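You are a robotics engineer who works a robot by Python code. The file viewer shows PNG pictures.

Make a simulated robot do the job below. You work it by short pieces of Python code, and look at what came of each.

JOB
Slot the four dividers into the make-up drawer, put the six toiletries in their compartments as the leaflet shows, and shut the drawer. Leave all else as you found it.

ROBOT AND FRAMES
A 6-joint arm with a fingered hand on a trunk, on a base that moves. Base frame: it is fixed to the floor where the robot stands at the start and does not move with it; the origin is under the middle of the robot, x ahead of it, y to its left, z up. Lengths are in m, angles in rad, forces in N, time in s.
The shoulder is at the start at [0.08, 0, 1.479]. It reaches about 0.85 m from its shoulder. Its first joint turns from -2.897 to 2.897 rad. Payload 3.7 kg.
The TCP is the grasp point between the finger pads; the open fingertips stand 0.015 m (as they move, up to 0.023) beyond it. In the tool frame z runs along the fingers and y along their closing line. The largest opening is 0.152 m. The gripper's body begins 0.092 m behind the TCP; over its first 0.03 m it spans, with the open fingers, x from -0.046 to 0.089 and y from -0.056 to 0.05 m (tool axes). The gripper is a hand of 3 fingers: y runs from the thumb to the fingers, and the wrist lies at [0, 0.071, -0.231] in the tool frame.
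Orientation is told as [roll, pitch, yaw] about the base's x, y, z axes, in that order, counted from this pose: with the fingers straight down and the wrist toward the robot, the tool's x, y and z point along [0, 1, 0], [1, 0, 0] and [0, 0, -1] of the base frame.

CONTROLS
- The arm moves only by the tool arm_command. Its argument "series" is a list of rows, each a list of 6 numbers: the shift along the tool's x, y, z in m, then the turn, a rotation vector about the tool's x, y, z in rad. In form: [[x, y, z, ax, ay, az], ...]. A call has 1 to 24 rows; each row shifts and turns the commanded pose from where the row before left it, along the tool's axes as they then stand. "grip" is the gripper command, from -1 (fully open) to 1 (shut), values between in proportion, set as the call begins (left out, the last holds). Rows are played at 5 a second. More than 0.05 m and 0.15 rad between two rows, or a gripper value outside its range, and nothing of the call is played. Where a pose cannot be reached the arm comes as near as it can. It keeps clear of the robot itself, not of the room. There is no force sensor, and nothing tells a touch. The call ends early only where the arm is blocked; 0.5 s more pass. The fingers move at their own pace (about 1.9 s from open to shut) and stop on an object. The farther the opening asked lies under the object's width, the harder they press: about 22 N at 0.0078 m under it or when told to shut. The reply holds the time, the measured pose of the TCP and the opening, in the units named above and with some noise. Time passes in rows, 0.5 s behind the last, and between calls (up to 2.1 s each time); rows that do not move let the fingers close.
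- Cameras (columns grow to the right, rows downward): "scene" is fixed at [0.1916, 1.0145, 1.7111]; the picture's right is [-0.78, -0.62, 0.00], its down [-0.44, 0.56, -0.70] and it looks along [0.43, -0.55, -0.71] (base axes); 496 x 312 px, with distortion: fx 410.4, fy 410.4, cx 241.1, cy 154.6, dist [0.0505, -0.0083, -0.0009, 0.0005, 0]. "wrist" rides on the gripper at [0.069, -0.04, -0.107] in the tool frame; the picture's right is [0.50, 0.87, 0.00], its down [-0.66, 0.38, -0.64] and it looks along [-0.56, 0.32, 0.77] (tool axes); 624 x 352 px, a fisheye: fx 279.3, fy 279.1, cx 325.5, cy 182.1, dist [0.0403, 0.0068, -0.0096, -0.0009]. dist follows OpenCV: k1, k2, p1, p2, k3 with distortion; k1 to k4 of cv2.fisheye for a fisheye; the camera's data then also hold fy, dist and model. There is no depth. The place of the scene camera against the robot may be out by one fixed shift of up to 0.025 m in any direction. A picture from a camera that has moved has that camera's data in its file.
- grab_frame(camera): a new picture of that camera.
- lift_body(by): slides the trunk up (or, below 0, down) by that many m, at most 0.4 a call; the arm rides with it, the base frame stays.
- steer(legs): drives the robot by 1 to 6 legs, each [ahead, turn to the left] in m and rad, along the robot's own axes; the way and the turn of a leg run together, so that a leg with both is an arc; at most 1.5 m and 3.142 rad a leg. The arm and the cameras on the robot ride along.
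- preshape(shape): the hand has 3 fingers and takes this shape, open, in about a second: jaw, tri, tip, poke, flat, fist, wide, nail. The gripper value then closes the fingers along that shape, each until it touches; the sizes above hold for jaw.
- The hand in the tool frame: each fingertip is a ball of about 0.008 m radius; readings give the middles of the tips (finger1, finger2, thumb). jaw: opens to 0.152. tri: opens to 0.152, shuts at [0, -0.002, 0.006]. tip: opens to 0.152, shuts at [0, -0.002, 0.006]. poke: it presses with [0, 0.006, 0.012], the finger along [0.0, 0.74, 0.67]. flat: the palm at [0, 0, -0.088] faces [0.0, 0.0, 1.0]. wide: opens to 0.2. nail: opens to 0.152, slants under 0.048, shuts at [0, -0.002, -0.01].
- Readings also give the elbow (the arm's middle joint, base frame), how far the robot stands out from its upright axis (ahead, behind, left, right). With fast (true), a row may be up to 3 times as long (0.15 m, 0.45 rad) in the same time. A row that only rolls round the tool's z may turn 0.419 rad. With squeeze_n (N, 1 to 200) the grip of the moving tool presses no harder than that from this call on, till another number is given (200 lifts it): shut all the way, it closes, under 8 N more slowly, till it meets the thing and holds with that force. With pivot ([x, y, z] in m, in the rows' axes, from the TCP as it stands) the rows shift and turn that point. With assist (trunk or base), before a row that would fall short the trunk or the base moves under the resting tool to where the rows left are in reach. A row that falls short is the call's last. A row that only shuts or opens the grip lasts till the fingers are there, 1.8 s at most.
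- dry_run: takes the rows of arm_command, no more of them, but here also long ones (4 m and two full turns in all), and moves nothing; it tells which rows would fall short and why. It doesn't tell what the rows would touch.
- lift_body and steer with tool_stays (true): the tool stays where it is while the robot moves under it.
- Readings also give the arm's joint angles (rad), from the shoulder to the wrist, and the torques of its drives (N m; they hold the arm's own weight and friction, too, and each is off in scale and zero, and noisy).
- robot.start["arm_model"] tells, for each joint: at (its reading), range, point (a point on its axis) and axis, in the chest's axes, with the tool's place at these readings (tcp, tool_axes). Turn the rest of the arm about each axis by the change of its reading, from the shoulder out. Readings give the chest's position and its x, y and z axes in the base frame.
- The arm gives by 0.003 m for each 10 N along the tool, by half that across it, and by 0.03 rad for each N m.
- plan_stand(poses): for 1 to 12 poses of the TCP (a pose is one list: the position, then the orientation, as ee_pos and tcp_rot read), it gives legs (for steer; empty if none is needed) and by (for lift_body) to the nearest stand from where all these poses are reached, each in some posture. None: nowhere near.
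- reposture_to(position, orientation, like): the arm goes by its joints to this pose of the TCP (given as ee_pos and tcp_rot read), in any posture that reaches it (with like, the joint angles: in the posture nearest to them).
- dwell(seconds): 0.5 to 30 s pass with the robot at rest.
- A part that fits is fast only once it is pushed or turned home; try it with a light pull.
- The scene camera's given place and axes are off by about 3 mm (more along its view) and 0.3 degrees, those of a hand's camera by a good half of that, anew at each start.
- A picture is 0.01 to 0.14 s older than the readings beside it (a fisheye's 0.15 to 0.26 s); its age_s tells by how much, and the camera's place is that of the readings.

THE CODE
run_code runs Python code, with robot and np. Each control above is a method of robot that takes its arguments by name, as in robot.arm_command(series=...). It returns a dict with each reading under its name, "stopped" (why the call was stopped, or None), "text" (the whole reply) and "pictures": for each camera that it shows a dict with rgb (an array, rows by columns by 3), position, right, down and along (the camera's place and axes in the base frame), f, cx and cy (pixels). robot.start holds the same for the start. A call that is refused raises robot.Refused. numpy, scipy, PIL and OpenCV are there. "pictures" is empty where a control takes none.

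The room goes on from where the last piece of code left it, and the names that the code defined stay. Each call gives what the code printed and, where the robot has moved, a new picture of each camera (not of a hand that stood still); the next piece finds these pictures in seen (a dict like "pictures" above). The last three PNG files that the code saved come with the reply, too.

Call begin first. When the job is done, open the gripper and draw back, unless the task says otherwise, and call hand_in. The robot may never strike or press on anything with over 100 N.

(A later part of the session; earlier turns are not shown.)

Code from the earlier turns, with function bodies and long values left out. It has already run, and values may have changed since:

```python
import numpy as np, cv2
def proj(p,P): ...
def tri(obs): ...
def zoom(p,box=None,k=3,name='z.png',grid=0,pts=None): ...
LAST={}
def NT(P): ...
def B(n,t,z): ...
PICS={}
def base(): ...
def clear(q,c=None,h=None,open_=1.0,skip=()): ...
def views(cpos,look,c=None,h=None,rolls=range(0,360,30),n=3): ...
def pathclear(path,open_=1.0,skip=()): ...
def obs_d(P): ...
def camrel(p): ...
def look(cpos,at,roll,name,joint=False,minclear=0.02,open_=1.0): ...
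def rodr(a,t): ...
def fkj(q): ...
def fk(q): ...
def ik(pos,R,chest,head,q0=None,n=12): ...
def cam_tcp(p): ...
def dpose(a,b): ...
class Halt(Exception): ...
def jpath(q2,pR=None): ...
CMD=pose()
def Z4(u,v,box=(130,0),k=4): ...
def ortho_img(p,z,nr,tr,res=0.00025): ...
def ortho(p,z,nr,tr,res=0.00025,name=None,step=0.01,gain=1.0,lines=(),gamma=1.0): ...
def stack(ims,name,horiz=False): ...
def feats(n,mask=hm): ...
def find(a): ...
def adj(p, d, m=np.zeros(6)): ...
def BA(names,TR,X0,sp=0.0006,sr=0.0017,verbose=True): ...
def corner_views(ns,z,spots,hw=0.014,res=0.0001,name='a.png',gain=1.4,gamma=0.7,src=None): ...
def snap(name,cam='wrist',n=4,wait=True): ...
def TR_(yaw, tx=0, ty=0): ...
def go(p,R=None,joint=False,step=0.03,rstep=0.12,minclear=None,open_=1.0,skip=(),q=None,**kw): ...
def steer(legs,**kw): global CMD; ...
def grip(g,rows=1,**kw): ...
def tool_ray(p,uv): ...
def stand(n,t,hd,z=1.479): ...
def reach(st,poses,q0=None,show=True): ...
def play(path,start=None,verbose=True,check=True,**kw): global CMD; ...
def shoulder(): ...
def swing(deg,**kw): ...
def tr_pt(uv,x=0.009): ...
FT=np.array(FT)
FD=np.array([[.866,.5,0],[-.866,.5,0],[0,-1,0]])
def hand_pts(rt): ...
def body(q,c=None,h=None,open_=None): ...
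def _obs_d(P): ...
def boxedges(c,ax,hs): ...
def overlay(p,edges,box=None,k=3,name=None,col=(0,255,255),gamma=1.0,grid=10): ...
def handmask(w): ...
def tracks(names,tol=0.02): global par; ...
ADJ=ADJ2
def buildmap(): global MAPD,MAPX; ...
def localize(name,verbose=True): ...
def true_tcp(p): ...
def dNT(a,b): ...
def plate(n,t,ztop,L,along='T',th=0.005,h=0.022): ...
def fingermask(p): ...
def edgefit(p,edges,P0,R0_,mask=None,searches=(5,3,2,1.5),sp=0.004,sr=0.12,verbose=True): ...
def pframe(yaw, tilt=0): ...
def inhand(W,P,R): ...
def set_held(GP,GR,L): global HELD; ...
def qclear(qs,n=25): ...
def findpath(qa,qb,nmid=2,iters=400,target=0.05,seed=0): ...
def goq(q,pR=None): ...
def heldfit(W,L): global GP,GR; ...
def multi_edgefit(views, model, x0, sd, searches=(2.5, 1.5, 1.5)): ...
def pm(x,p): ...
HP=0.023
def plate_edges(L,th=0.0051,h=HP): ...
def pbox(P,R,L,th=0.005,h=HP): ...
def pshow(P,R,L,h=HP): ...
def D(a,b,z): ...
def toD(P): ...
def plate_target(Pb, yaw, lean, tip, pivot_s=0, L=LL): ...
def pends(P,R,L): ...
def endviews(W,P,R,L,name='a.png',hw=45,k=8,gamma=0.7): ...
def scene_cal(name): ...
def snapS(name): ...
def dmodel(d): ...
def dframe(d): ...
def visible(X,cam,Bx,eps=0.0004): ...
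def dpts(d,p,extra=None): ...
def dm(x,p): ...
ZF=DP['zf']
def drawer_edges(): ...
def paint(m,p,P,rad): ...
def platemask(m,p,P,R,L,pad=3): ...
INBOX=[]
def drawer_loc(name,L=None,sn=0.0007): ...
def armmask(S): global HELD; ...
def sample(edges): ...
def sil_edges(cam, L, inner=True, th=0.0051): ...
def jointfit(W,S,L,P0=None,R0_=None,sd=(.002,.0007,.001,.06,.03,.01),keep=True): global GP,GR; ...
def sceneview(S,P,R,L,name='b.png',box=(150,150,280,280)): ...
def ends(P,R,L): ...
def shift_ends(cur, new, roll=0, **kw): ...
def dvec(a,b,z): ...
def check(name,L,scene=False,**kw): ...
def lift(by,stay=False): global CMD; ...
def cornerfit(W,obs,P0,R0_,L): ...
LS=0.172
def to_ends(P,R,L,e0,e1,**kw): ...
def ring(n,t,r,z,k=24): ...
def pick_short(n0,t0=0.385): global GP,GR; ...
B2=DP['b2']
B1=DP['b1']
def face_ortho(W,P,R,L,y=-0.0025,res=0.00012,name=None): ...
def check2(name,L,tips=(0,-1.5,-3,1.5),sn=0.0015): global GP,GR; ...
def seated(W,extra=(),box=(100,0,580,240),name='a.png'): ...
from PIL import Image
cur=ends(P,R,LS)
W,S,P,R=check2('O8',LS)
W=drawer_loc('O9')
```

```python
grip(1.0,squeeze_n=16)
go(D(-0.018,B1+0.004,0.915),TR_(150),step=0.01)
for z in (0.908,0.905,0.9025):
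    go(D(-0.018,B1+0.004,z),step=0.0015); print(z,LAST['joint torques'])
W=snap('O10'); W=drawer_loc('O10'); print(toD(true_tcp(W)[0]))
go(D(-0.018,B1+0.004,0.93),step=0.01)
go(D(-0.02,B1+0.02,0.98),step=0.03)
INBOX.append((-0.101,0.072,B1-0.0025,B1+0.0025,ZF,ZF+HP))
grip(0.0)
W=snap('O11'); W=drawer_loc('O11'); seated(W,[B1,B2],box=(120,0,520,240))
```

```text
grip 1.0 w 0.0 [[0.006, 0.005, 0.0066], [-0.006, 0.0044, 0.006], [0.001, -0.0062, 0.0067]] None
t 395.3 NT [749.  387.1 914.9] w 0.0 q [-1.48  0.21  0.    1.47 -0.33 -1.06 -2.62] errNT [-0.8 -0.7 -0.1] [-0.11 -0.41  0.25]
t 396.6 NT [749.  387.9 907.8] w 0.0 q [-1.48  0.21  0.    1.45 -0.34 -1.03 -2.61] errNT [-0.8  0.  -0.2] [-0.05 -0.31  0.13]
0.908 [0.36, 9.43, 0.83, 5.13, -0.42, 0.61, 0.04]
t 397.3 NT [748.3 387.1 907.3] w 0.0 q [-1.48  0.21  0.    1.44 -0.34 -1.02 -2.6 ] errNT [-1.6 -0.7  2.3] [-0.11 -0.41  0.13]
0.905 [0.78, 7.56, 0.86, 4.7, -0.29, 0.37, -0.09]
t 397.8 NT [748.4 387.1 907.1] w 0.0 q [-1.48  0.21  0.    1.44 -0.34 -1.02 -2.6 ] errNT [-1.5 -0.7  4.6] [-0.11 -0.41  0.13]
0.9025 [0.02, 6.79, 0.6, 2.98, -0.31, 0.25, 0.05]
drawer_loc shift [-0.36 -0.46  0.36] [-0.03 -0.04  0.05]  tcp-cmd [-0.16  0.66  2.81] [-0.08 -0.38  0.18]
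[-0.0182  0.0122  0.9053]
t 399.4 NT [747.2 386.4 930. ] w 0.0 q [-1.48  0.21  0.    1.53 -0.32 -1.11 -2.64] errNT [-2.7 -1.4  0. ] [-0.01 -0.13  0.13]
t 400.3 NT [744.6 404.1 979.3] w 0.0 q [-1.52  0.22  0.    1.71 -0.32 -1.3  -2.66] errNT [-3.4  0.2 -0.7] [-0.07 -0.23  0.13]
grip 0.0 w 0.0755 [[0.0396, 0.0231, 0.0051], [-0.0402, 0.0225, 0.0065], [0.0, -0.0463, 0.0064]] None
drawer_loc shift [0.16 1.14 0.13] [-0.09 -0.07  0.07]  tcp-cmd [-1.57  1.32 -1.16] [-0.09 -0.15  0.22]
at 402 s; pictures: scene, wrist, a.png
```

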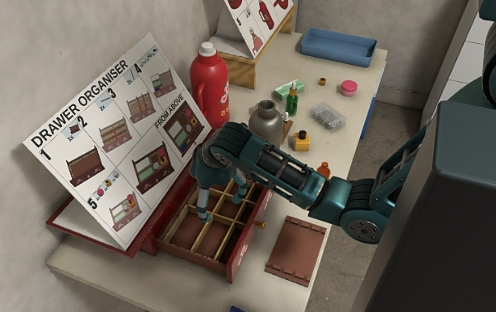

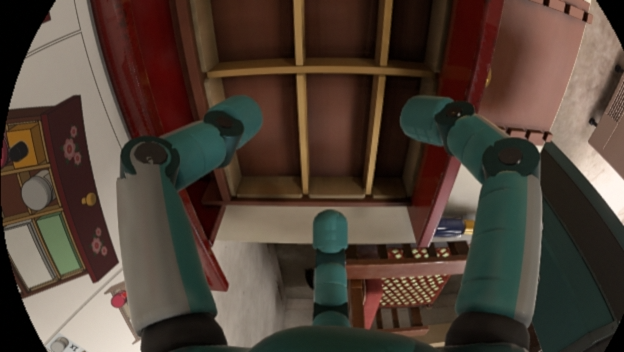

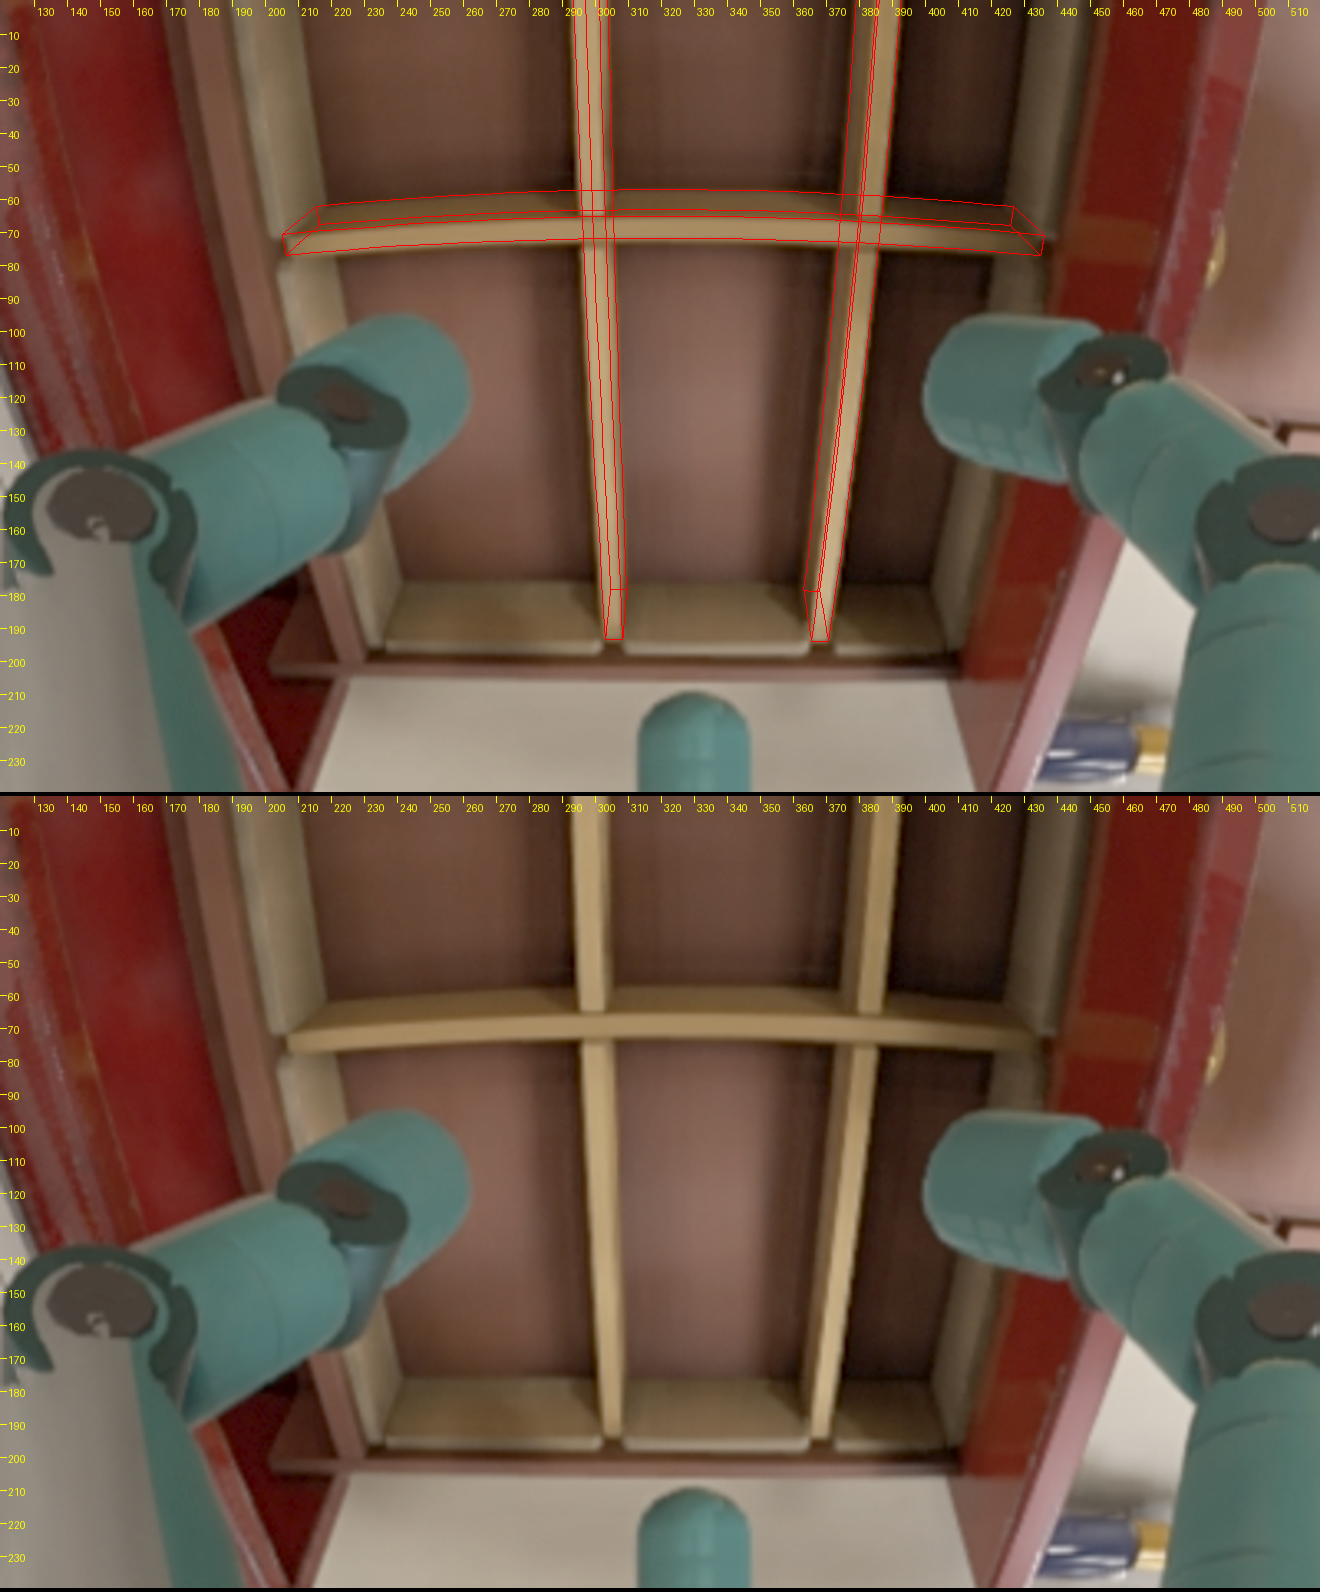

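```python
print(list(PICS.keys())); print(list(ADJ.keys()))
for k in ADJ: print(k,NT(ADJ[k]['position']),NT(ADJ[k]['along']))
zoom(ADJ['W4'],None,2.5,'a.png',20); zoom(ADJ['W5'],None,2.5,'b.png',20); zoom(ADJ['W3'],None,2.5,'c.png',20)
```

```text
['W1', 'W2', 'W3', 'W4', 'W5', 'W6', 'W7', 'W8', 'S1', 'W10', 'W11', 'W12', 'W14', 'W9', 'W13', 'W0', 'V0', 'J0.5', 'SJ0.5', 'J0.85', 'SJ0.85', 'J1', 'SJ1', 'J0.75', 'U1', 'H1', 'X1', 'X2', 'X3', 'X4', 'X5', 'X6', 'H2', 'G0', 'G1', 'G2', 'G3', 'G4', 'G5', 'S2', 'I1', 'S0', 'I1s', 'I2', 'I2s', 'I3', 'I3s', 'I4', 'I4s', 'I5', 'I5s', 'I6', 'I6s', 'I7', 'I7s', 'I8', 'I8s', 'I9', 'I10', 'H3', 'G6', 'G7', 'G7s', 'G8', 'G9', 'G10', 'G11', 'G12', 'G13', 'K1', 'K1s', 'K2', 'K2s', 'K3', 'K3s', 'K4', 'H4', 'Gs', 'Gs2', 'M1', 'M1s', 'M2', 'M2s', 'M3', 'M3s', 'M4', 'M4s', 'M5', 'M5s', 'M6', 'M6s', 'M7', 'M7s', 'M8', 'M8s', 'M9', 'M9s', 'N0', 'N1', 'N2', 'N3', 'N4', 'O0', 'O1', 'O2', 'O2s', 'O3', 'O3s', 'O4', 'O4s', 'O5', 'O5s', 'O6', 'O6s', 'O7', 'O7s', 'O8', 'O8s', 'O9', 'O10', 'O11']
['W1', 'W2', 'W3', 'W4', 'W5', 'W6', 'W7', 'W8', 'W10', 'W11', 'W12', 'W14', 'W9', 'W13', 'V0', 'U1', 'H1', 'X1', 'X2', 'X3', 'X4', 'X5', 'X6']
W1 [0.4489 0.3524 1.2504] [ 0.6463  0.0688 -0.76  ]
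W2 [0.7192 0.3327 1.2404] [ 0.712  -0.1721 -0.6808]
W3 [0.5786 0.2549 1.302 ] [ 0.394  -0.1151 -0.9119]
W4 [ 0.6027 -0.0453  1.2511] [ 0.2397 -0.0727 -0.9681]
W5 [0.5802 0.154  1.3122] [ 0.2461 -0.0669 -0.9669]
W6 [0.6211 0.3813 1.281 ] [ 0.1513  0.0021 -0.9885]
W7 [0.7036 0.3833 1.1383] [-0.0125  0.0037 -0.9999]
W8 [0.7007 0.3836 1.1809] [ 0.008   0.0063 -0.9999]
W10 [0.5588 0.3826 1.1613] [ 0.0075  0.0062 -1.    ]
W11 [0.5477 0.3817 1.1567] [ 0.0491  0.008  -0.9988]
W12 [0.5997 0.4628 1.1711] [-0.0637 -0.1918 -0.9794]
W14 [0.699  0.4635 1.1796] [ 0.1235 -0.3051 -0.9443]
W9 [0.7794 0.3831 1.1807] [-0.0255  0.0048 -0.9997]
W13 [0.698  0.2931 1.1918] [ 0.0087  0.3282 -0.9446]
V0 [0.6427 0.3067 1.1264] [-0.3147  0.5594 -0.7668]
U1 [0.3411 0.6212 1.0487] [ 0.3067 -0.1047 -0.946 ]
H1 [0.5047 0.3911 1.0314] [ 0.6447 -0.0019 -0.7644]
X1 [0.5105 0.3641 1.1072] [ 0.6052  0.214  -0.7668]
X2 [0.6082 0.3452 1.1179] [ 0.5834  0.269  -0.7663]
X3 [0.656  0.3443 1.1377] [ 0.2207  0.6006 -0.7685]
X4 [0.6208 0.399  1.201 ] [ 0.1286 -0.0634 -0.9897]
X5 [0.7224 0.3809 1.201 ] [ 0.1265  0.0003 -0.992 ]
X6 [0.6411 0.4204 1.2011] [ 0.1254 -0.0603 -0.9903]
at 402 s; pictures: a.png, b.png, c.png
```

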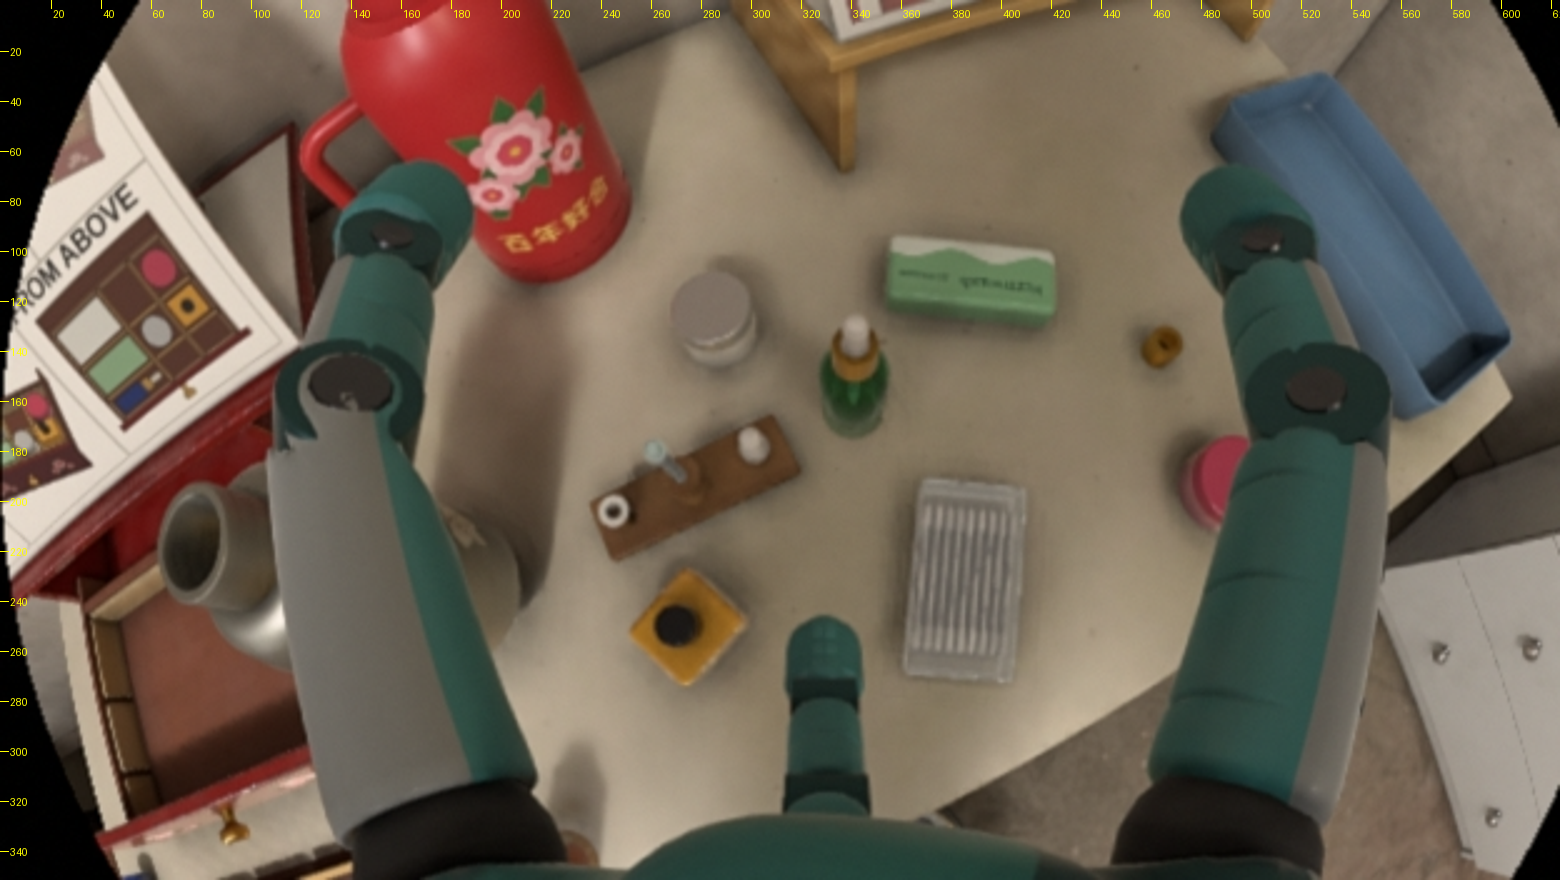

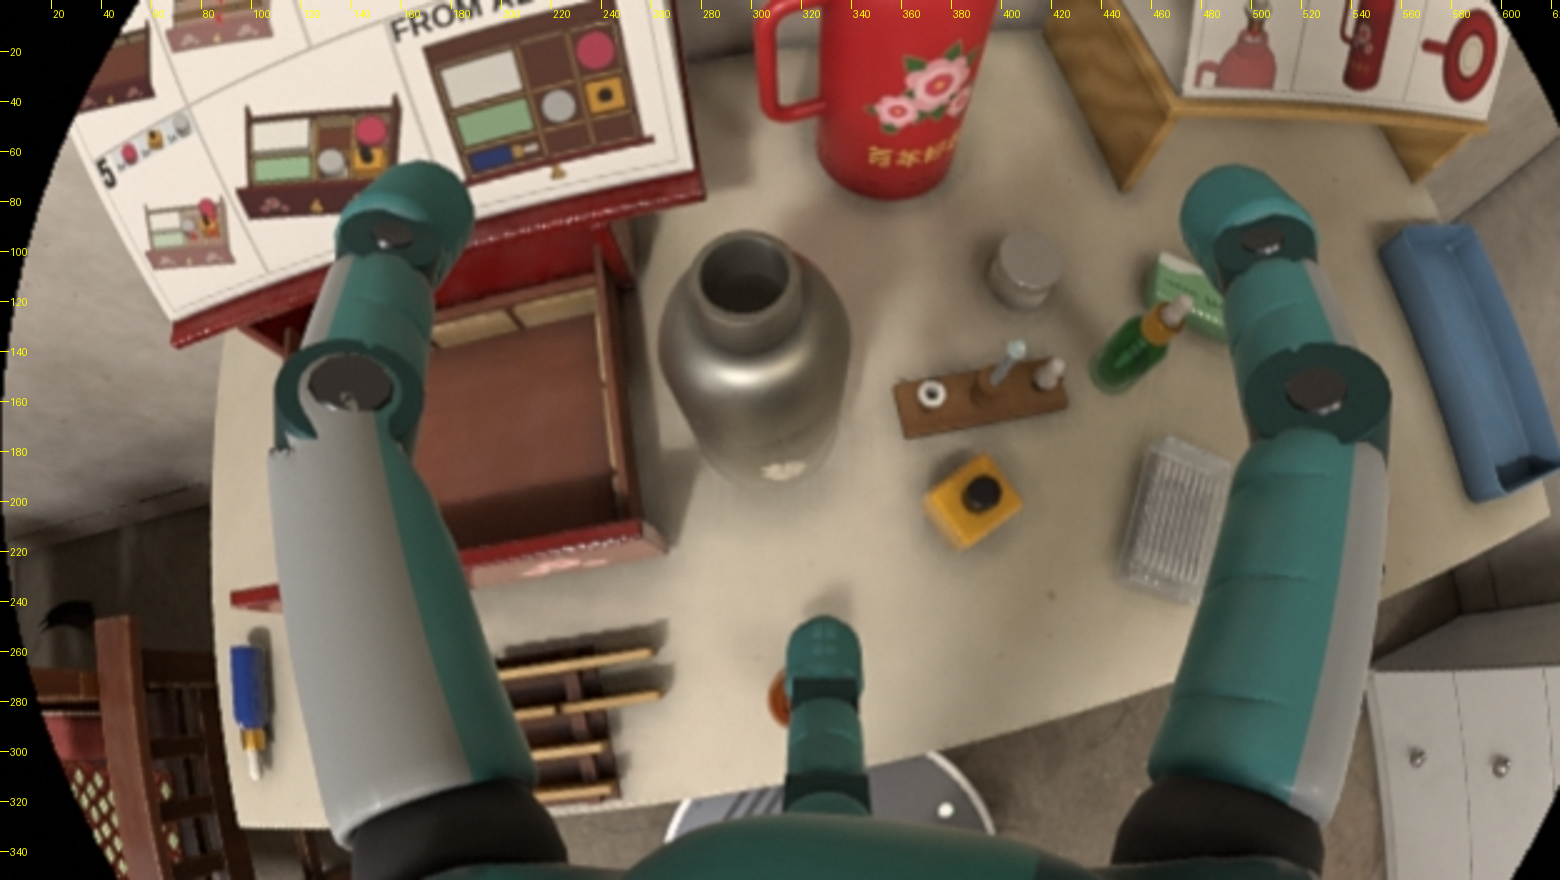

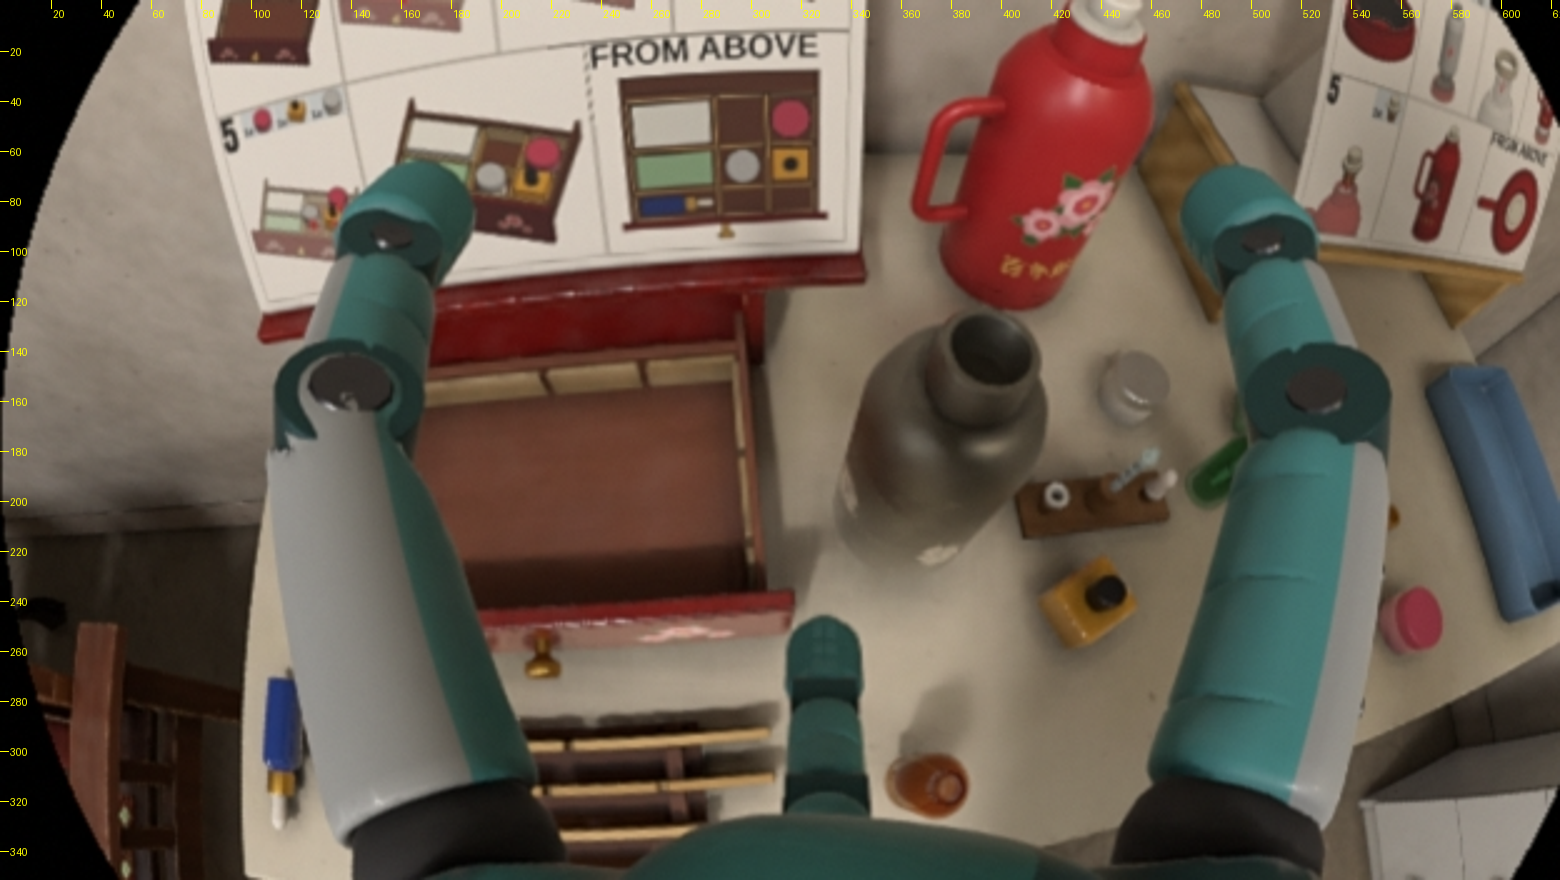

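```python
A3,A4,A5=ADJ['W3'],ADJ['W4'],ADJ['W5']; S0=snapS('S3')
zoom(S0,(245,60,385,190),9,'a.png',10)
zoom(A4,(220,80,520,290),5,'b.png',10)
zoom(A5,(340,80,520,250),7,'c.png',10)
```

```text
at 402 s; pictures: a.png, b.png, c.png
```

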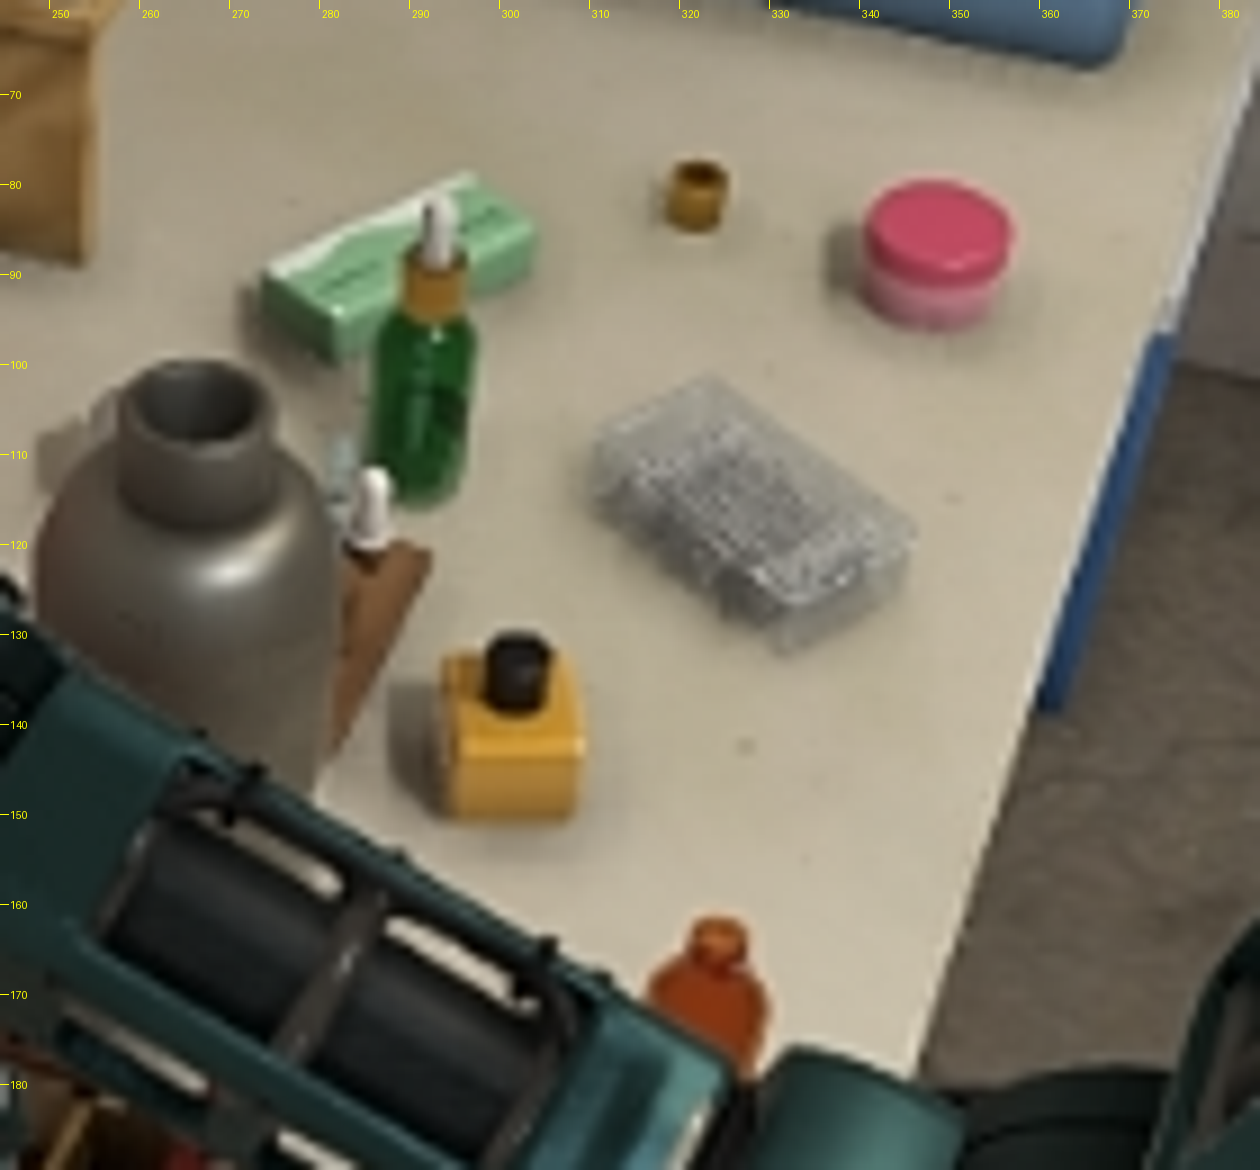

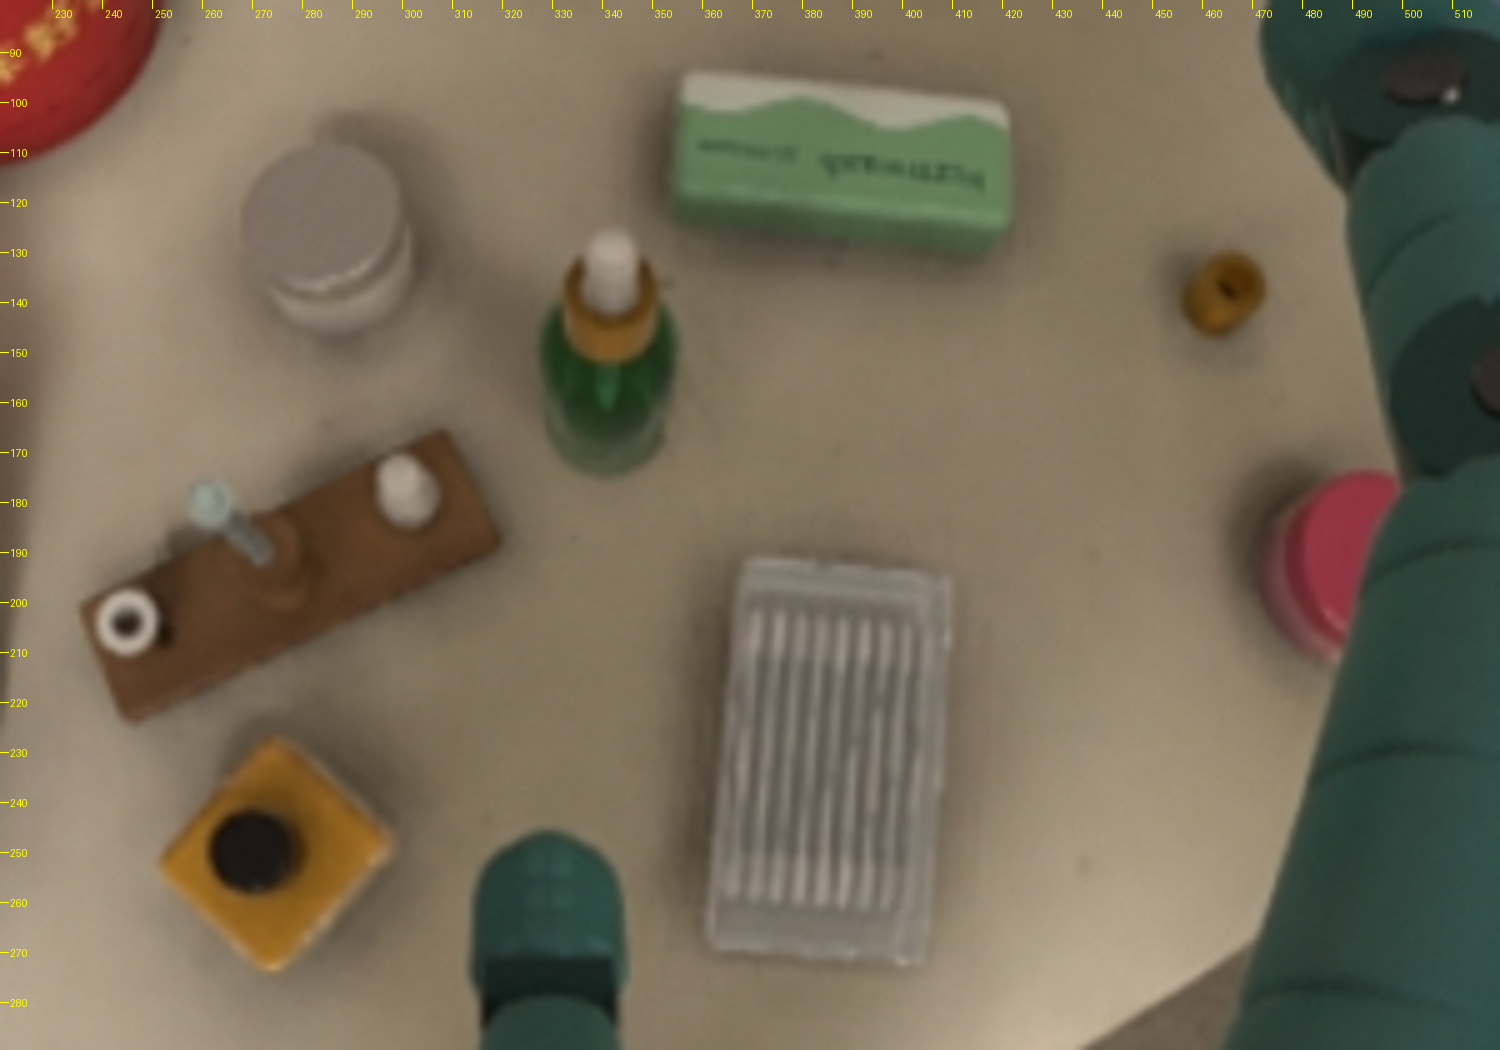

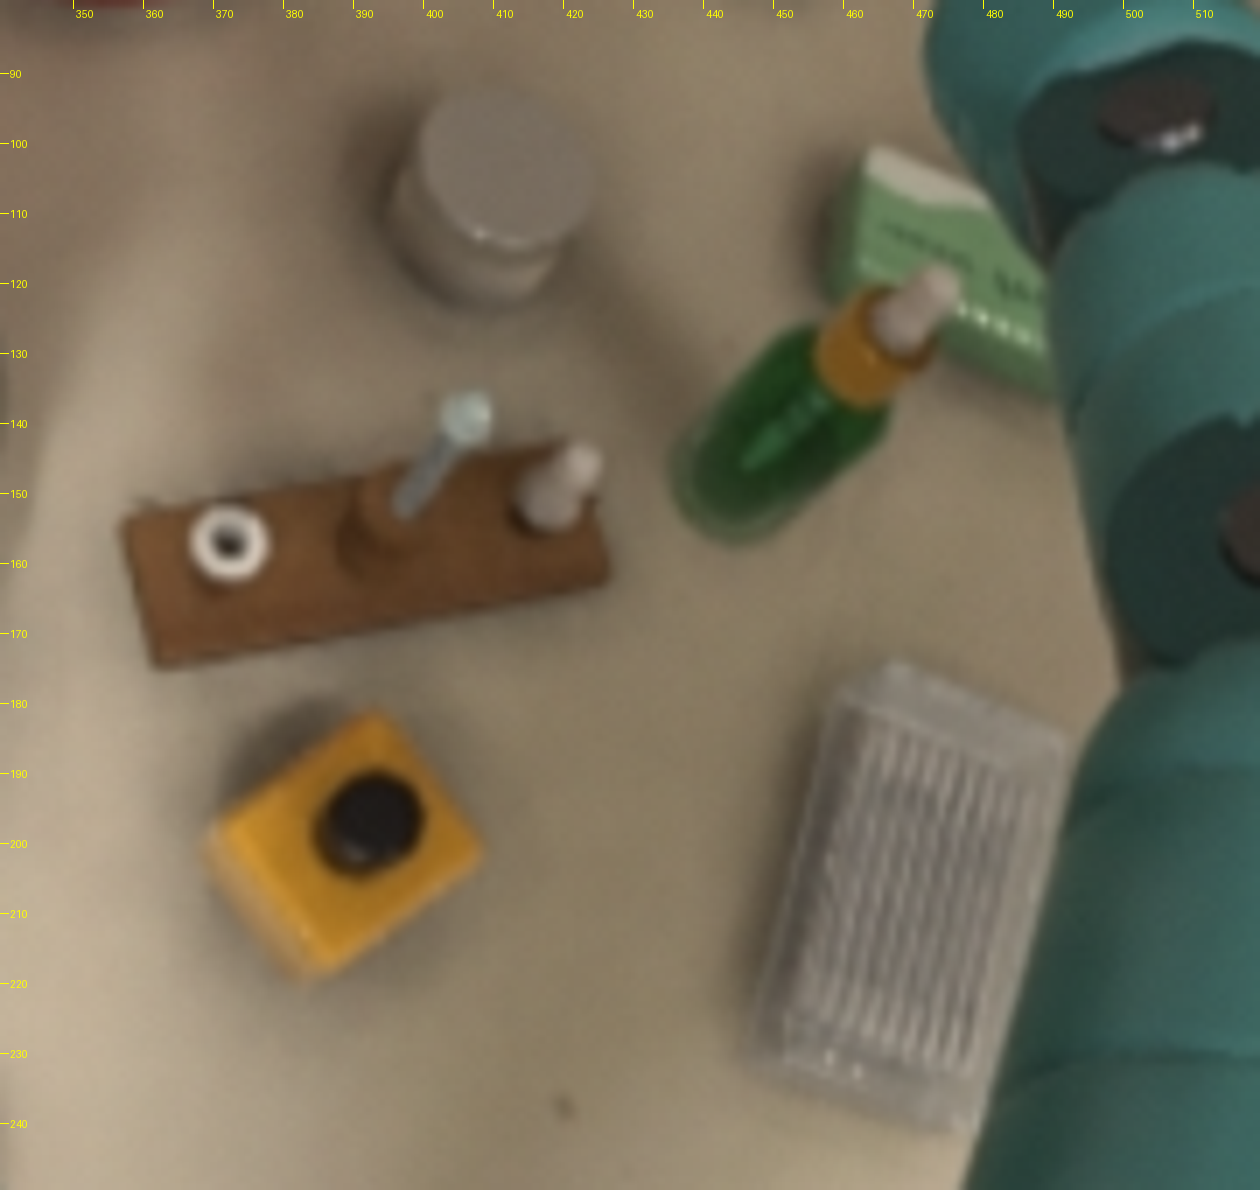

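```python
def T3(nm,*obs):
    X,r=tri(list(obs)); print(nm,np.round(NT(X)*1000,1),r); return NT(X)
sw=[T3('swab far-left',(A4,(368.5,191)),(S0,(310,108.5)),(A5,(467,174.5))),
T3('swab far-right',(A4,(409.5,194)),(S0,(323,101)),(A5,(491.5,185.5))),
T3('swab near-right',(A4,(404.5,272.5)),(S0,(346.5,118.5))),
T3('swab near-left',(A4,(361,269)),(S0,(332,126.5)))]
gb=[T3('green far-left',(A4,(356.5,93.5)),(S0,(273.5,89.5)),(A5,(464.5,100))),
T3('green far-right',(A4,(421,100)),(S0,(296.5,78.5))),
T3('green near-right',(A4,(421.5,125)),(S0,(304.5,84.5))),
T3('green near-left',(A4,(354.5,118.5)),(S0,(282,94.5)),(A5,(462,117)))]
pf=[T3('perf far',(A4,(274.5,226.5)),(A5,(393,180.5)),(S0,(293.5,132.5))),
T3('perf right',(A4,(297,248)),(A5,(409,201)),(S0,(307.5,132))),
T3('perf near',(A4,(273.5,274)),(A5,(386,219)),(S0,(309.8,142))),
T3('perf left',(A4,(250.5,251.5)),(A5,(371,198)),(S0,(295.5,142.5)))]
T3('perf cap',(A4,(269.5,249.5)),(A5,(393.5,196)),(S0,(302,132.5)))
T3('grey top',(A4,(283.5,122.5)),(A5,(411.7,103)),(A3,(454,153)))
T3('pink top',(A3,(567,247)),(S0,(348.7,84)))
T3('green dropper top',(A4,(342,130.5)),(A5,(473.5,120.5)),(S0,(293.3,82)))
T3('pipette top',(A4,(261.5,179.5)),(A5,(406,139)),(S0,(283,109)))
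T3('white bulb top',(A4,(299.5,174.5)),(A5,(422.5,145.5)),(S0,(286,112.5)))
T3('white ring',(A4,(245,204)),(A5,(372.3,157)))
T3('brass',(A4,(466,135.5)),(S0,(322,79)))
for nm,o in dict(a=((236,201),(357,154)),b=((246,224),(361.5,175)),c=((320,188),(426.5,163))).items(): T3('stand'+nm,(A4,o[0]),(A5,o[1]))
T3('amber top',(A3,(377,316)),(S0,(324.3,163)))
for nm,q in (('swab',sw),('green',gb),('perf',pf)):
    q=np.array(q); e=np.roll(q,-1,0)-q; print(nm,q.mean(0),np.linalg.norm(e[:,:2],axis=1),np.degrees(np.arctan2(e[:,1],e[:,0])))
```

```text
swab far-left [ 656.2 -121.6  877.8] [array([1.1, 0.2]), array([ 0.5, -0.3]), array([-1.6, -0.7])]
swab far-right [ 626.2 -167.9  881.1] [array([-0.1,  0.7]), array([0.4, 0.3]), array([ 0.2, -1.3])]
swab near-right [ 537.4 -111.5  880.2] [array([-0.2, -0.2]), array([ 0.1, -0. ])]
swab near-left [569.7 -62.5 876.1] [array([-0.7, -0.8]), array([0.5, 0. ])]
green far-left [ 803.1 -182.   871.4] [array([0.6, 0.2]), array([-0. , -0.3]), array([-0.7,  0.1])]
green far-right [ 747.8 -268.3  873.8] [array([0. , 0.1]), array([-0., -0.])]
green near-right [ 710.9 -244.   873.9] [array([-0.1, -0.3]), array([0.1, 0.1])]
green near-left [ 763.6 -155.4  878.7] [array([ 0.1, -0.5]), array([ 0.1, -0.1]), array([-0.4,  0.3])]
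perf far [670.4  15.7 882.1] [array([-0.3, -0.3]), array([ 0.1, -0.1]), array([0.2, 0.1])]
perf right [631.3  -0.2 884.6] [array([-0.2, -0.6]), array([-0.2,  0.1]), array([ 0.3, -0. ])]
perf near [612.5  43.3 887.1] [array([-0.4,  0.4]), array([ 0.6, -0.8]), array([0.2, 0.3])]
perf left [651.2  59.2 885.7] [array([0.4, 1.1]), array([-0.1, -1.3]), array([0.1, 0.1])]
perf cap [642.2  29.5 904.3] [array([ 0.3, -0.1]), array([-0.5, -0.1]), array([ 0.2, -0.1])]
grey top [803.5 -58.6 880.7] [array([0.9, 0.6]), array([-1.3,  1.2]), array([ 0.9, -1.8])]
pink top [ 567.6 -253.2  907.1] [array([0.6, 0.2]), array([-0.3,  0.3])]
green dropper top [ 717.3 -108.6  971. ] [array([-0.2, -0.8]), array([-0.1, -0.4]), array([0.4, 0.3])]
pipette top [714.9  -2.5 945. ] [array([-0.4,  0.4]), array([ 0.8, -0.6]), array([-0. ,  0.3])]
white bulb top [715.2 -45.7 899.1] [array([-0.1, -0.3]), array([-0. , -0.2]), array([0.2, 0.1])]
white ring [715.6  40.3 884.6] [array([0.1, 0.1]), array([-0. , -0.1])]
brass [ 664.9 -305.1  869.3] [array([0., 0.]), array([-0., -0.])]
standa [735.   58.1 856.4] [array([0., 0.]), array([-0., -0.])]
standb [697.5  58.5 851.5] [array([0., 0.]), array([-0., -0.])]
standc [695.7 -64.  855. ] [array([0.2, 0.4]), array([-0.1, -0.4])]
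amber top [546.  168.7 947.9] [array([-0.2, -0.5]), array([ 0.3, -0. ])]
swab [ 0.5974 -0.1159  0.8788] [0.0552 0.1052 0.0586 0.1047] [-122.8938  147.5483   56.6061  -34.3072]
green [ 0.7564 -0.2124  0.8745] [0.1025 0.0442 0.1031 0.0477] [-122.6579  146.6792   59.2972  -33.8704]
perf [0.6414 0.0295 0.8849] [0.0421 0.0475 0.0418 0.0476] [-157.8335  113.4061   22.258   -66.1929]
at 402 s; pictures: none, as the robot has not moved
```

```python
print(FT,FD)
E=[(D(0.084,-0.21,0.945),D(0.084,0.21,0.945),(0,255,0)),(D(0.084,-0.21,0.958),D(0.084,0.21,0.958),(0,255,255))]
ims=[overlay(PICS['O11'],E,(0,0,260,330),3,gamma=0.6),overlay(PICS['N2'],E,(0,0,260,330),3,gamma=0.6)]
stack(ims,'a.png',True)
stack([overlay(ADJ['W1'],E,(150,60,520,230),4,gamma=0.7),overlay(ADJ['X1'],E,(150,130,520,330),4,gamma=0.7)],'b.png')
```

```text
[[ 0.0136  0.0468 -0.0416  0.0244 -0.0125]
 [ 0.0176  0.0503 -0.043   0.0288 -0.0144]
 [ 0.0565  0.0695 -0.0512  0.0591 -0.0186]
 [ 0.084   0.0681 -0.0508  0.0807 -0.0178]] [[ 0.866  0.5    0.   ]
 [-0.866  0.5    0.   ]
 [ 0.    -1.     0.   ]]
at 402 s; pictures: a.png, b.png
```

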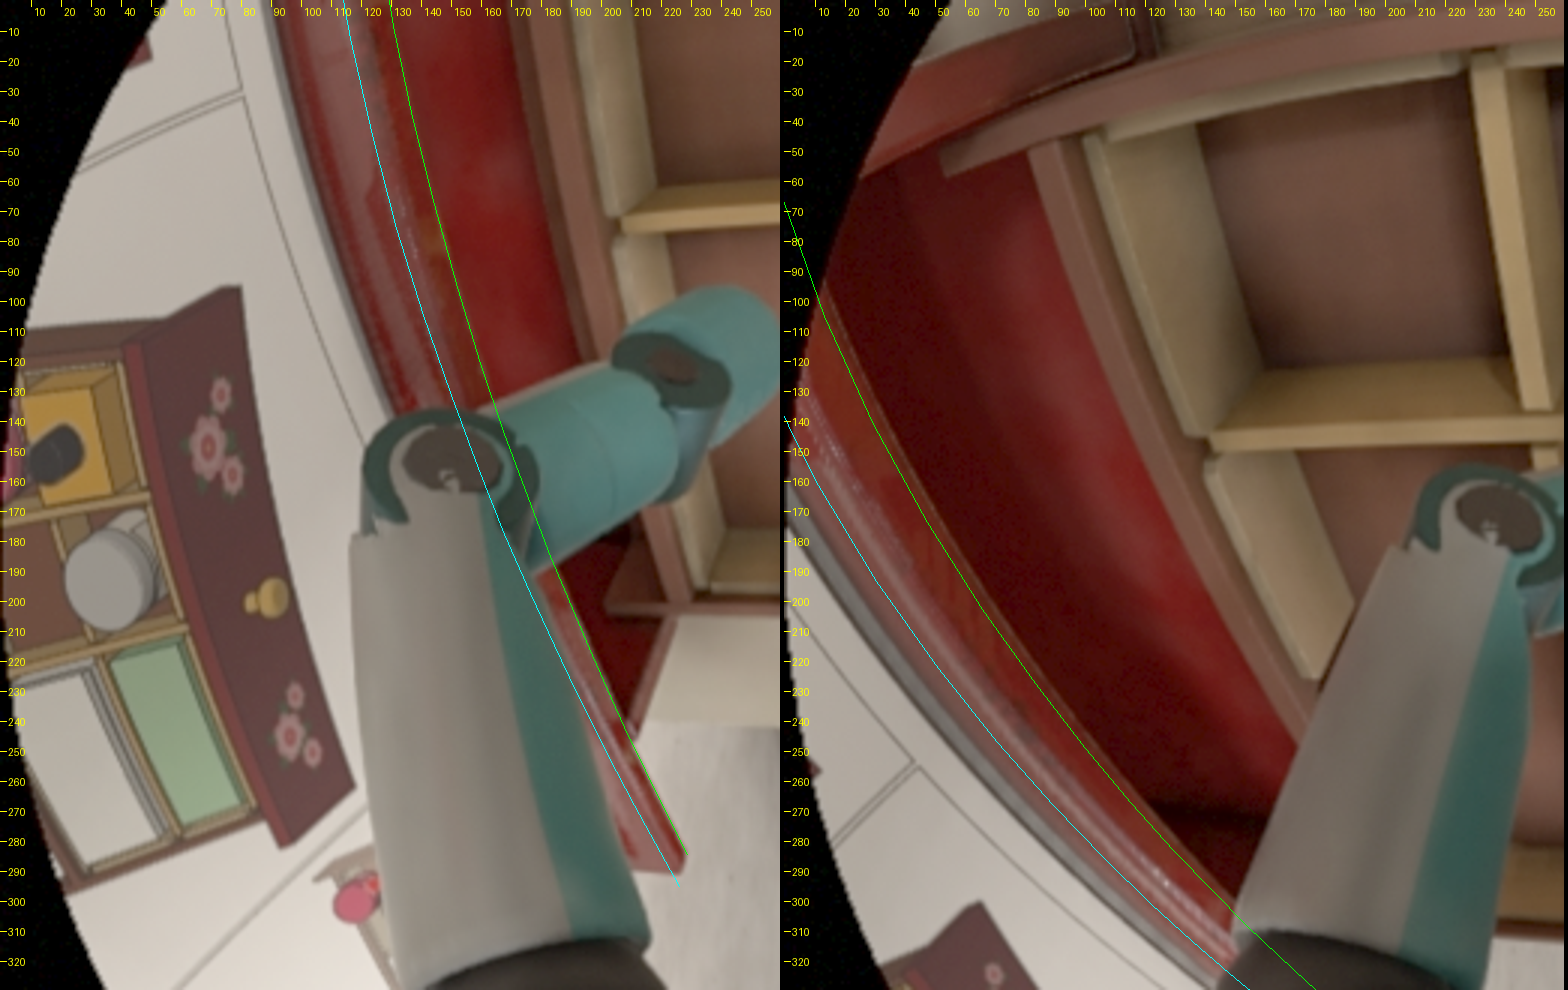

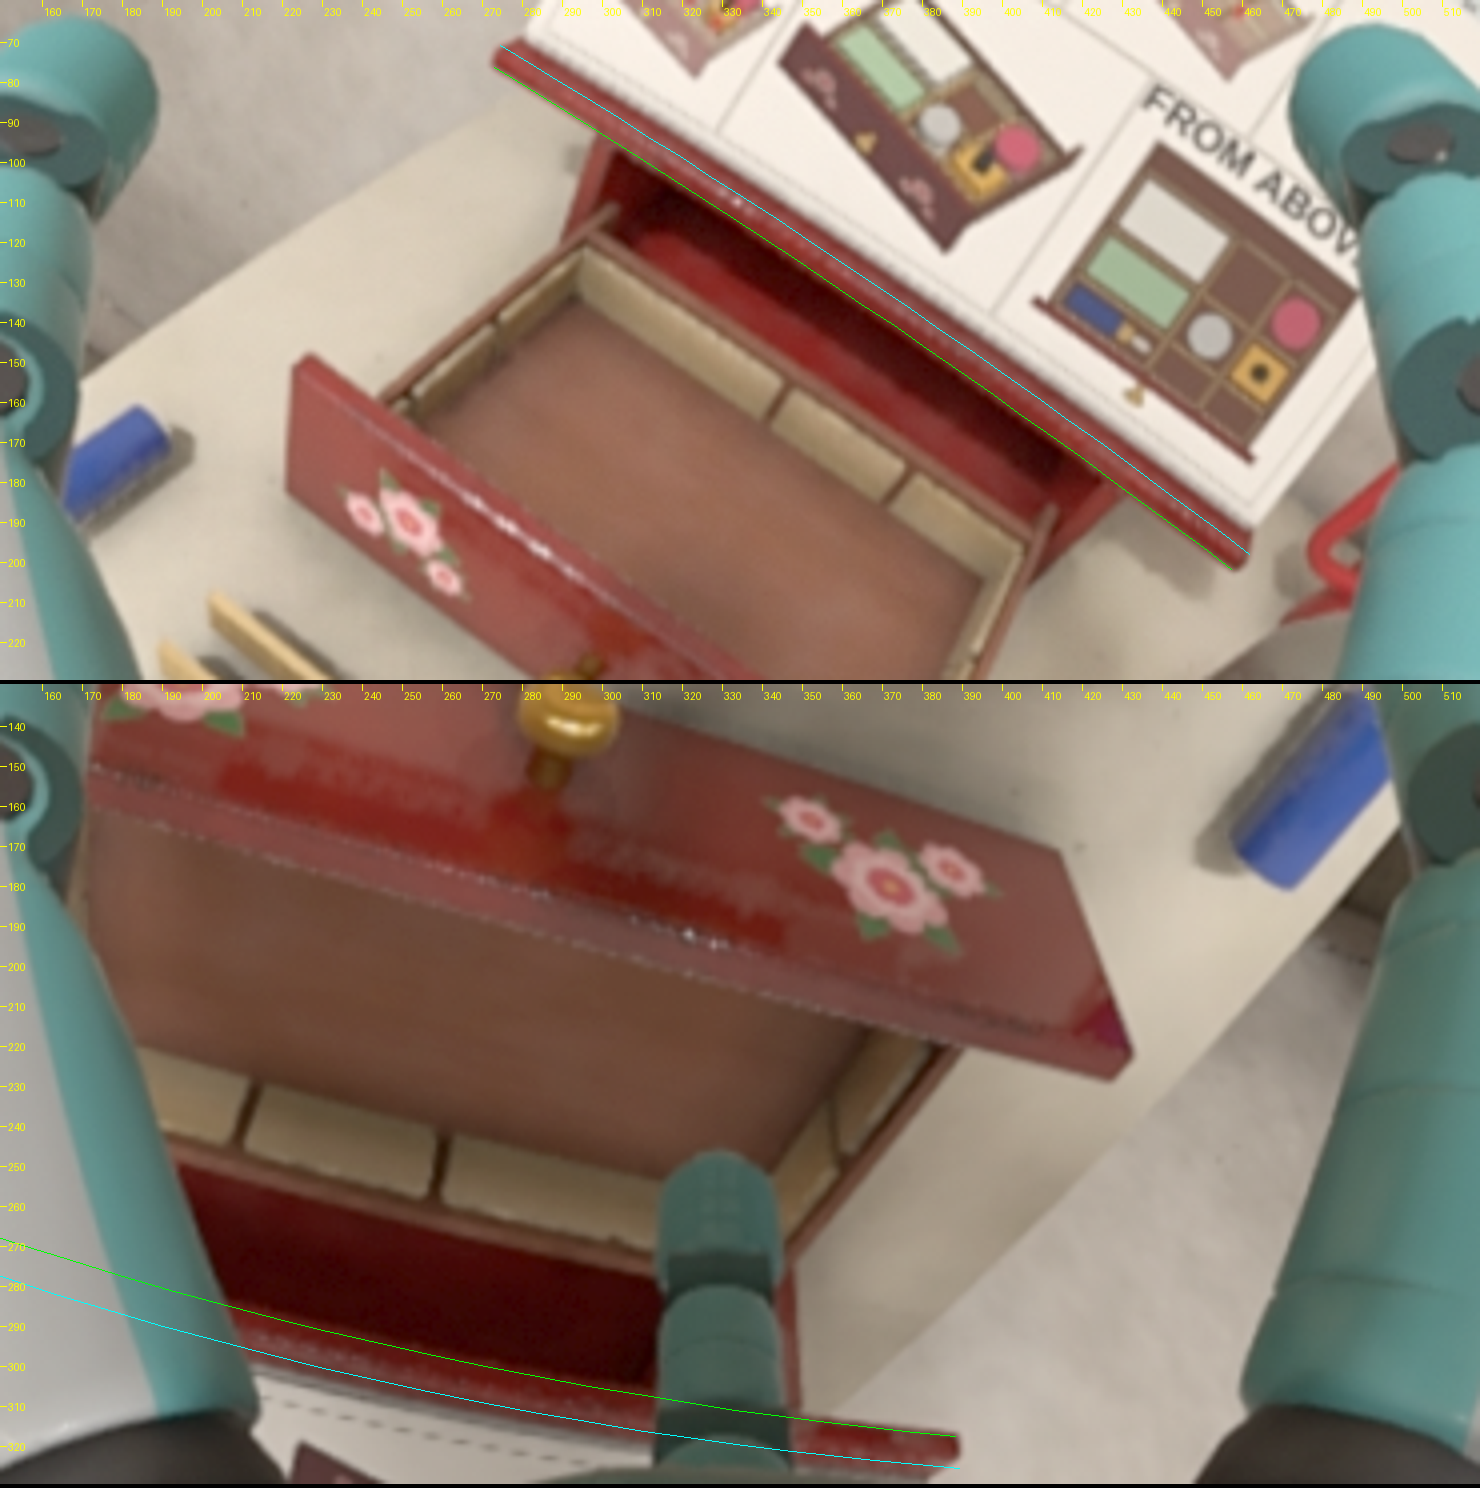

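```python
ims=[]
cands=[(k,PICS[k]) for k in ('O0','O2','O1')]+[(k,ADJ[k]) for k in ('W3','W12','W10','W11','U1','W6','X1','H1')]
for k,p in cands:
    uv=proj(p,B(0.585,0.593,0.86)); print(k,np.round(uv),np.round(NT(p['position']),2))
    ims.append(overlay(p,[(B(0.53,0.593,0.86),B(0.64,0.593,0.86))],(uv[0]-50,uv[1]-50,uv[0]+50,uv[1]+50),4))
stack(ims[:4],'t1.png',True); stack(ims[4:8],'t2.png',True); stack(ims[8:],'t3.png',True)
o=[Image.open(f't{i}.png').copy() for i in (1,2,3)]
import os
for i in (1,2,3): os.remove(f't{i}.png')
stack(o,'a.png')
```

```text
O0 [533. 190.] [0.43 0.38 1.04]
O2 [524. 185.] [0.42 0.39 1.05]
O1 [545. 213.] [0.42 0.38 1.01]
W3 [111. 299.] [0.58 0.25 1.3 ]
W12 [178. 104.] [0.6  0.46 1.17]
W10 [166. 118.] [0.56 0.38 1.16]
W11 [165. 116.] [0.55 0.38 1.16]
U1 [349.  15.] [0.34 0.62 1.05]
W6 [182. 208.] [0.62 0.38 1.28]
X1 [493. 143.] [0.51 0.36 1.11]
H1 [563. 124.] [0.5  0.39 1.03]
at 402 s; pictures: a.png
```

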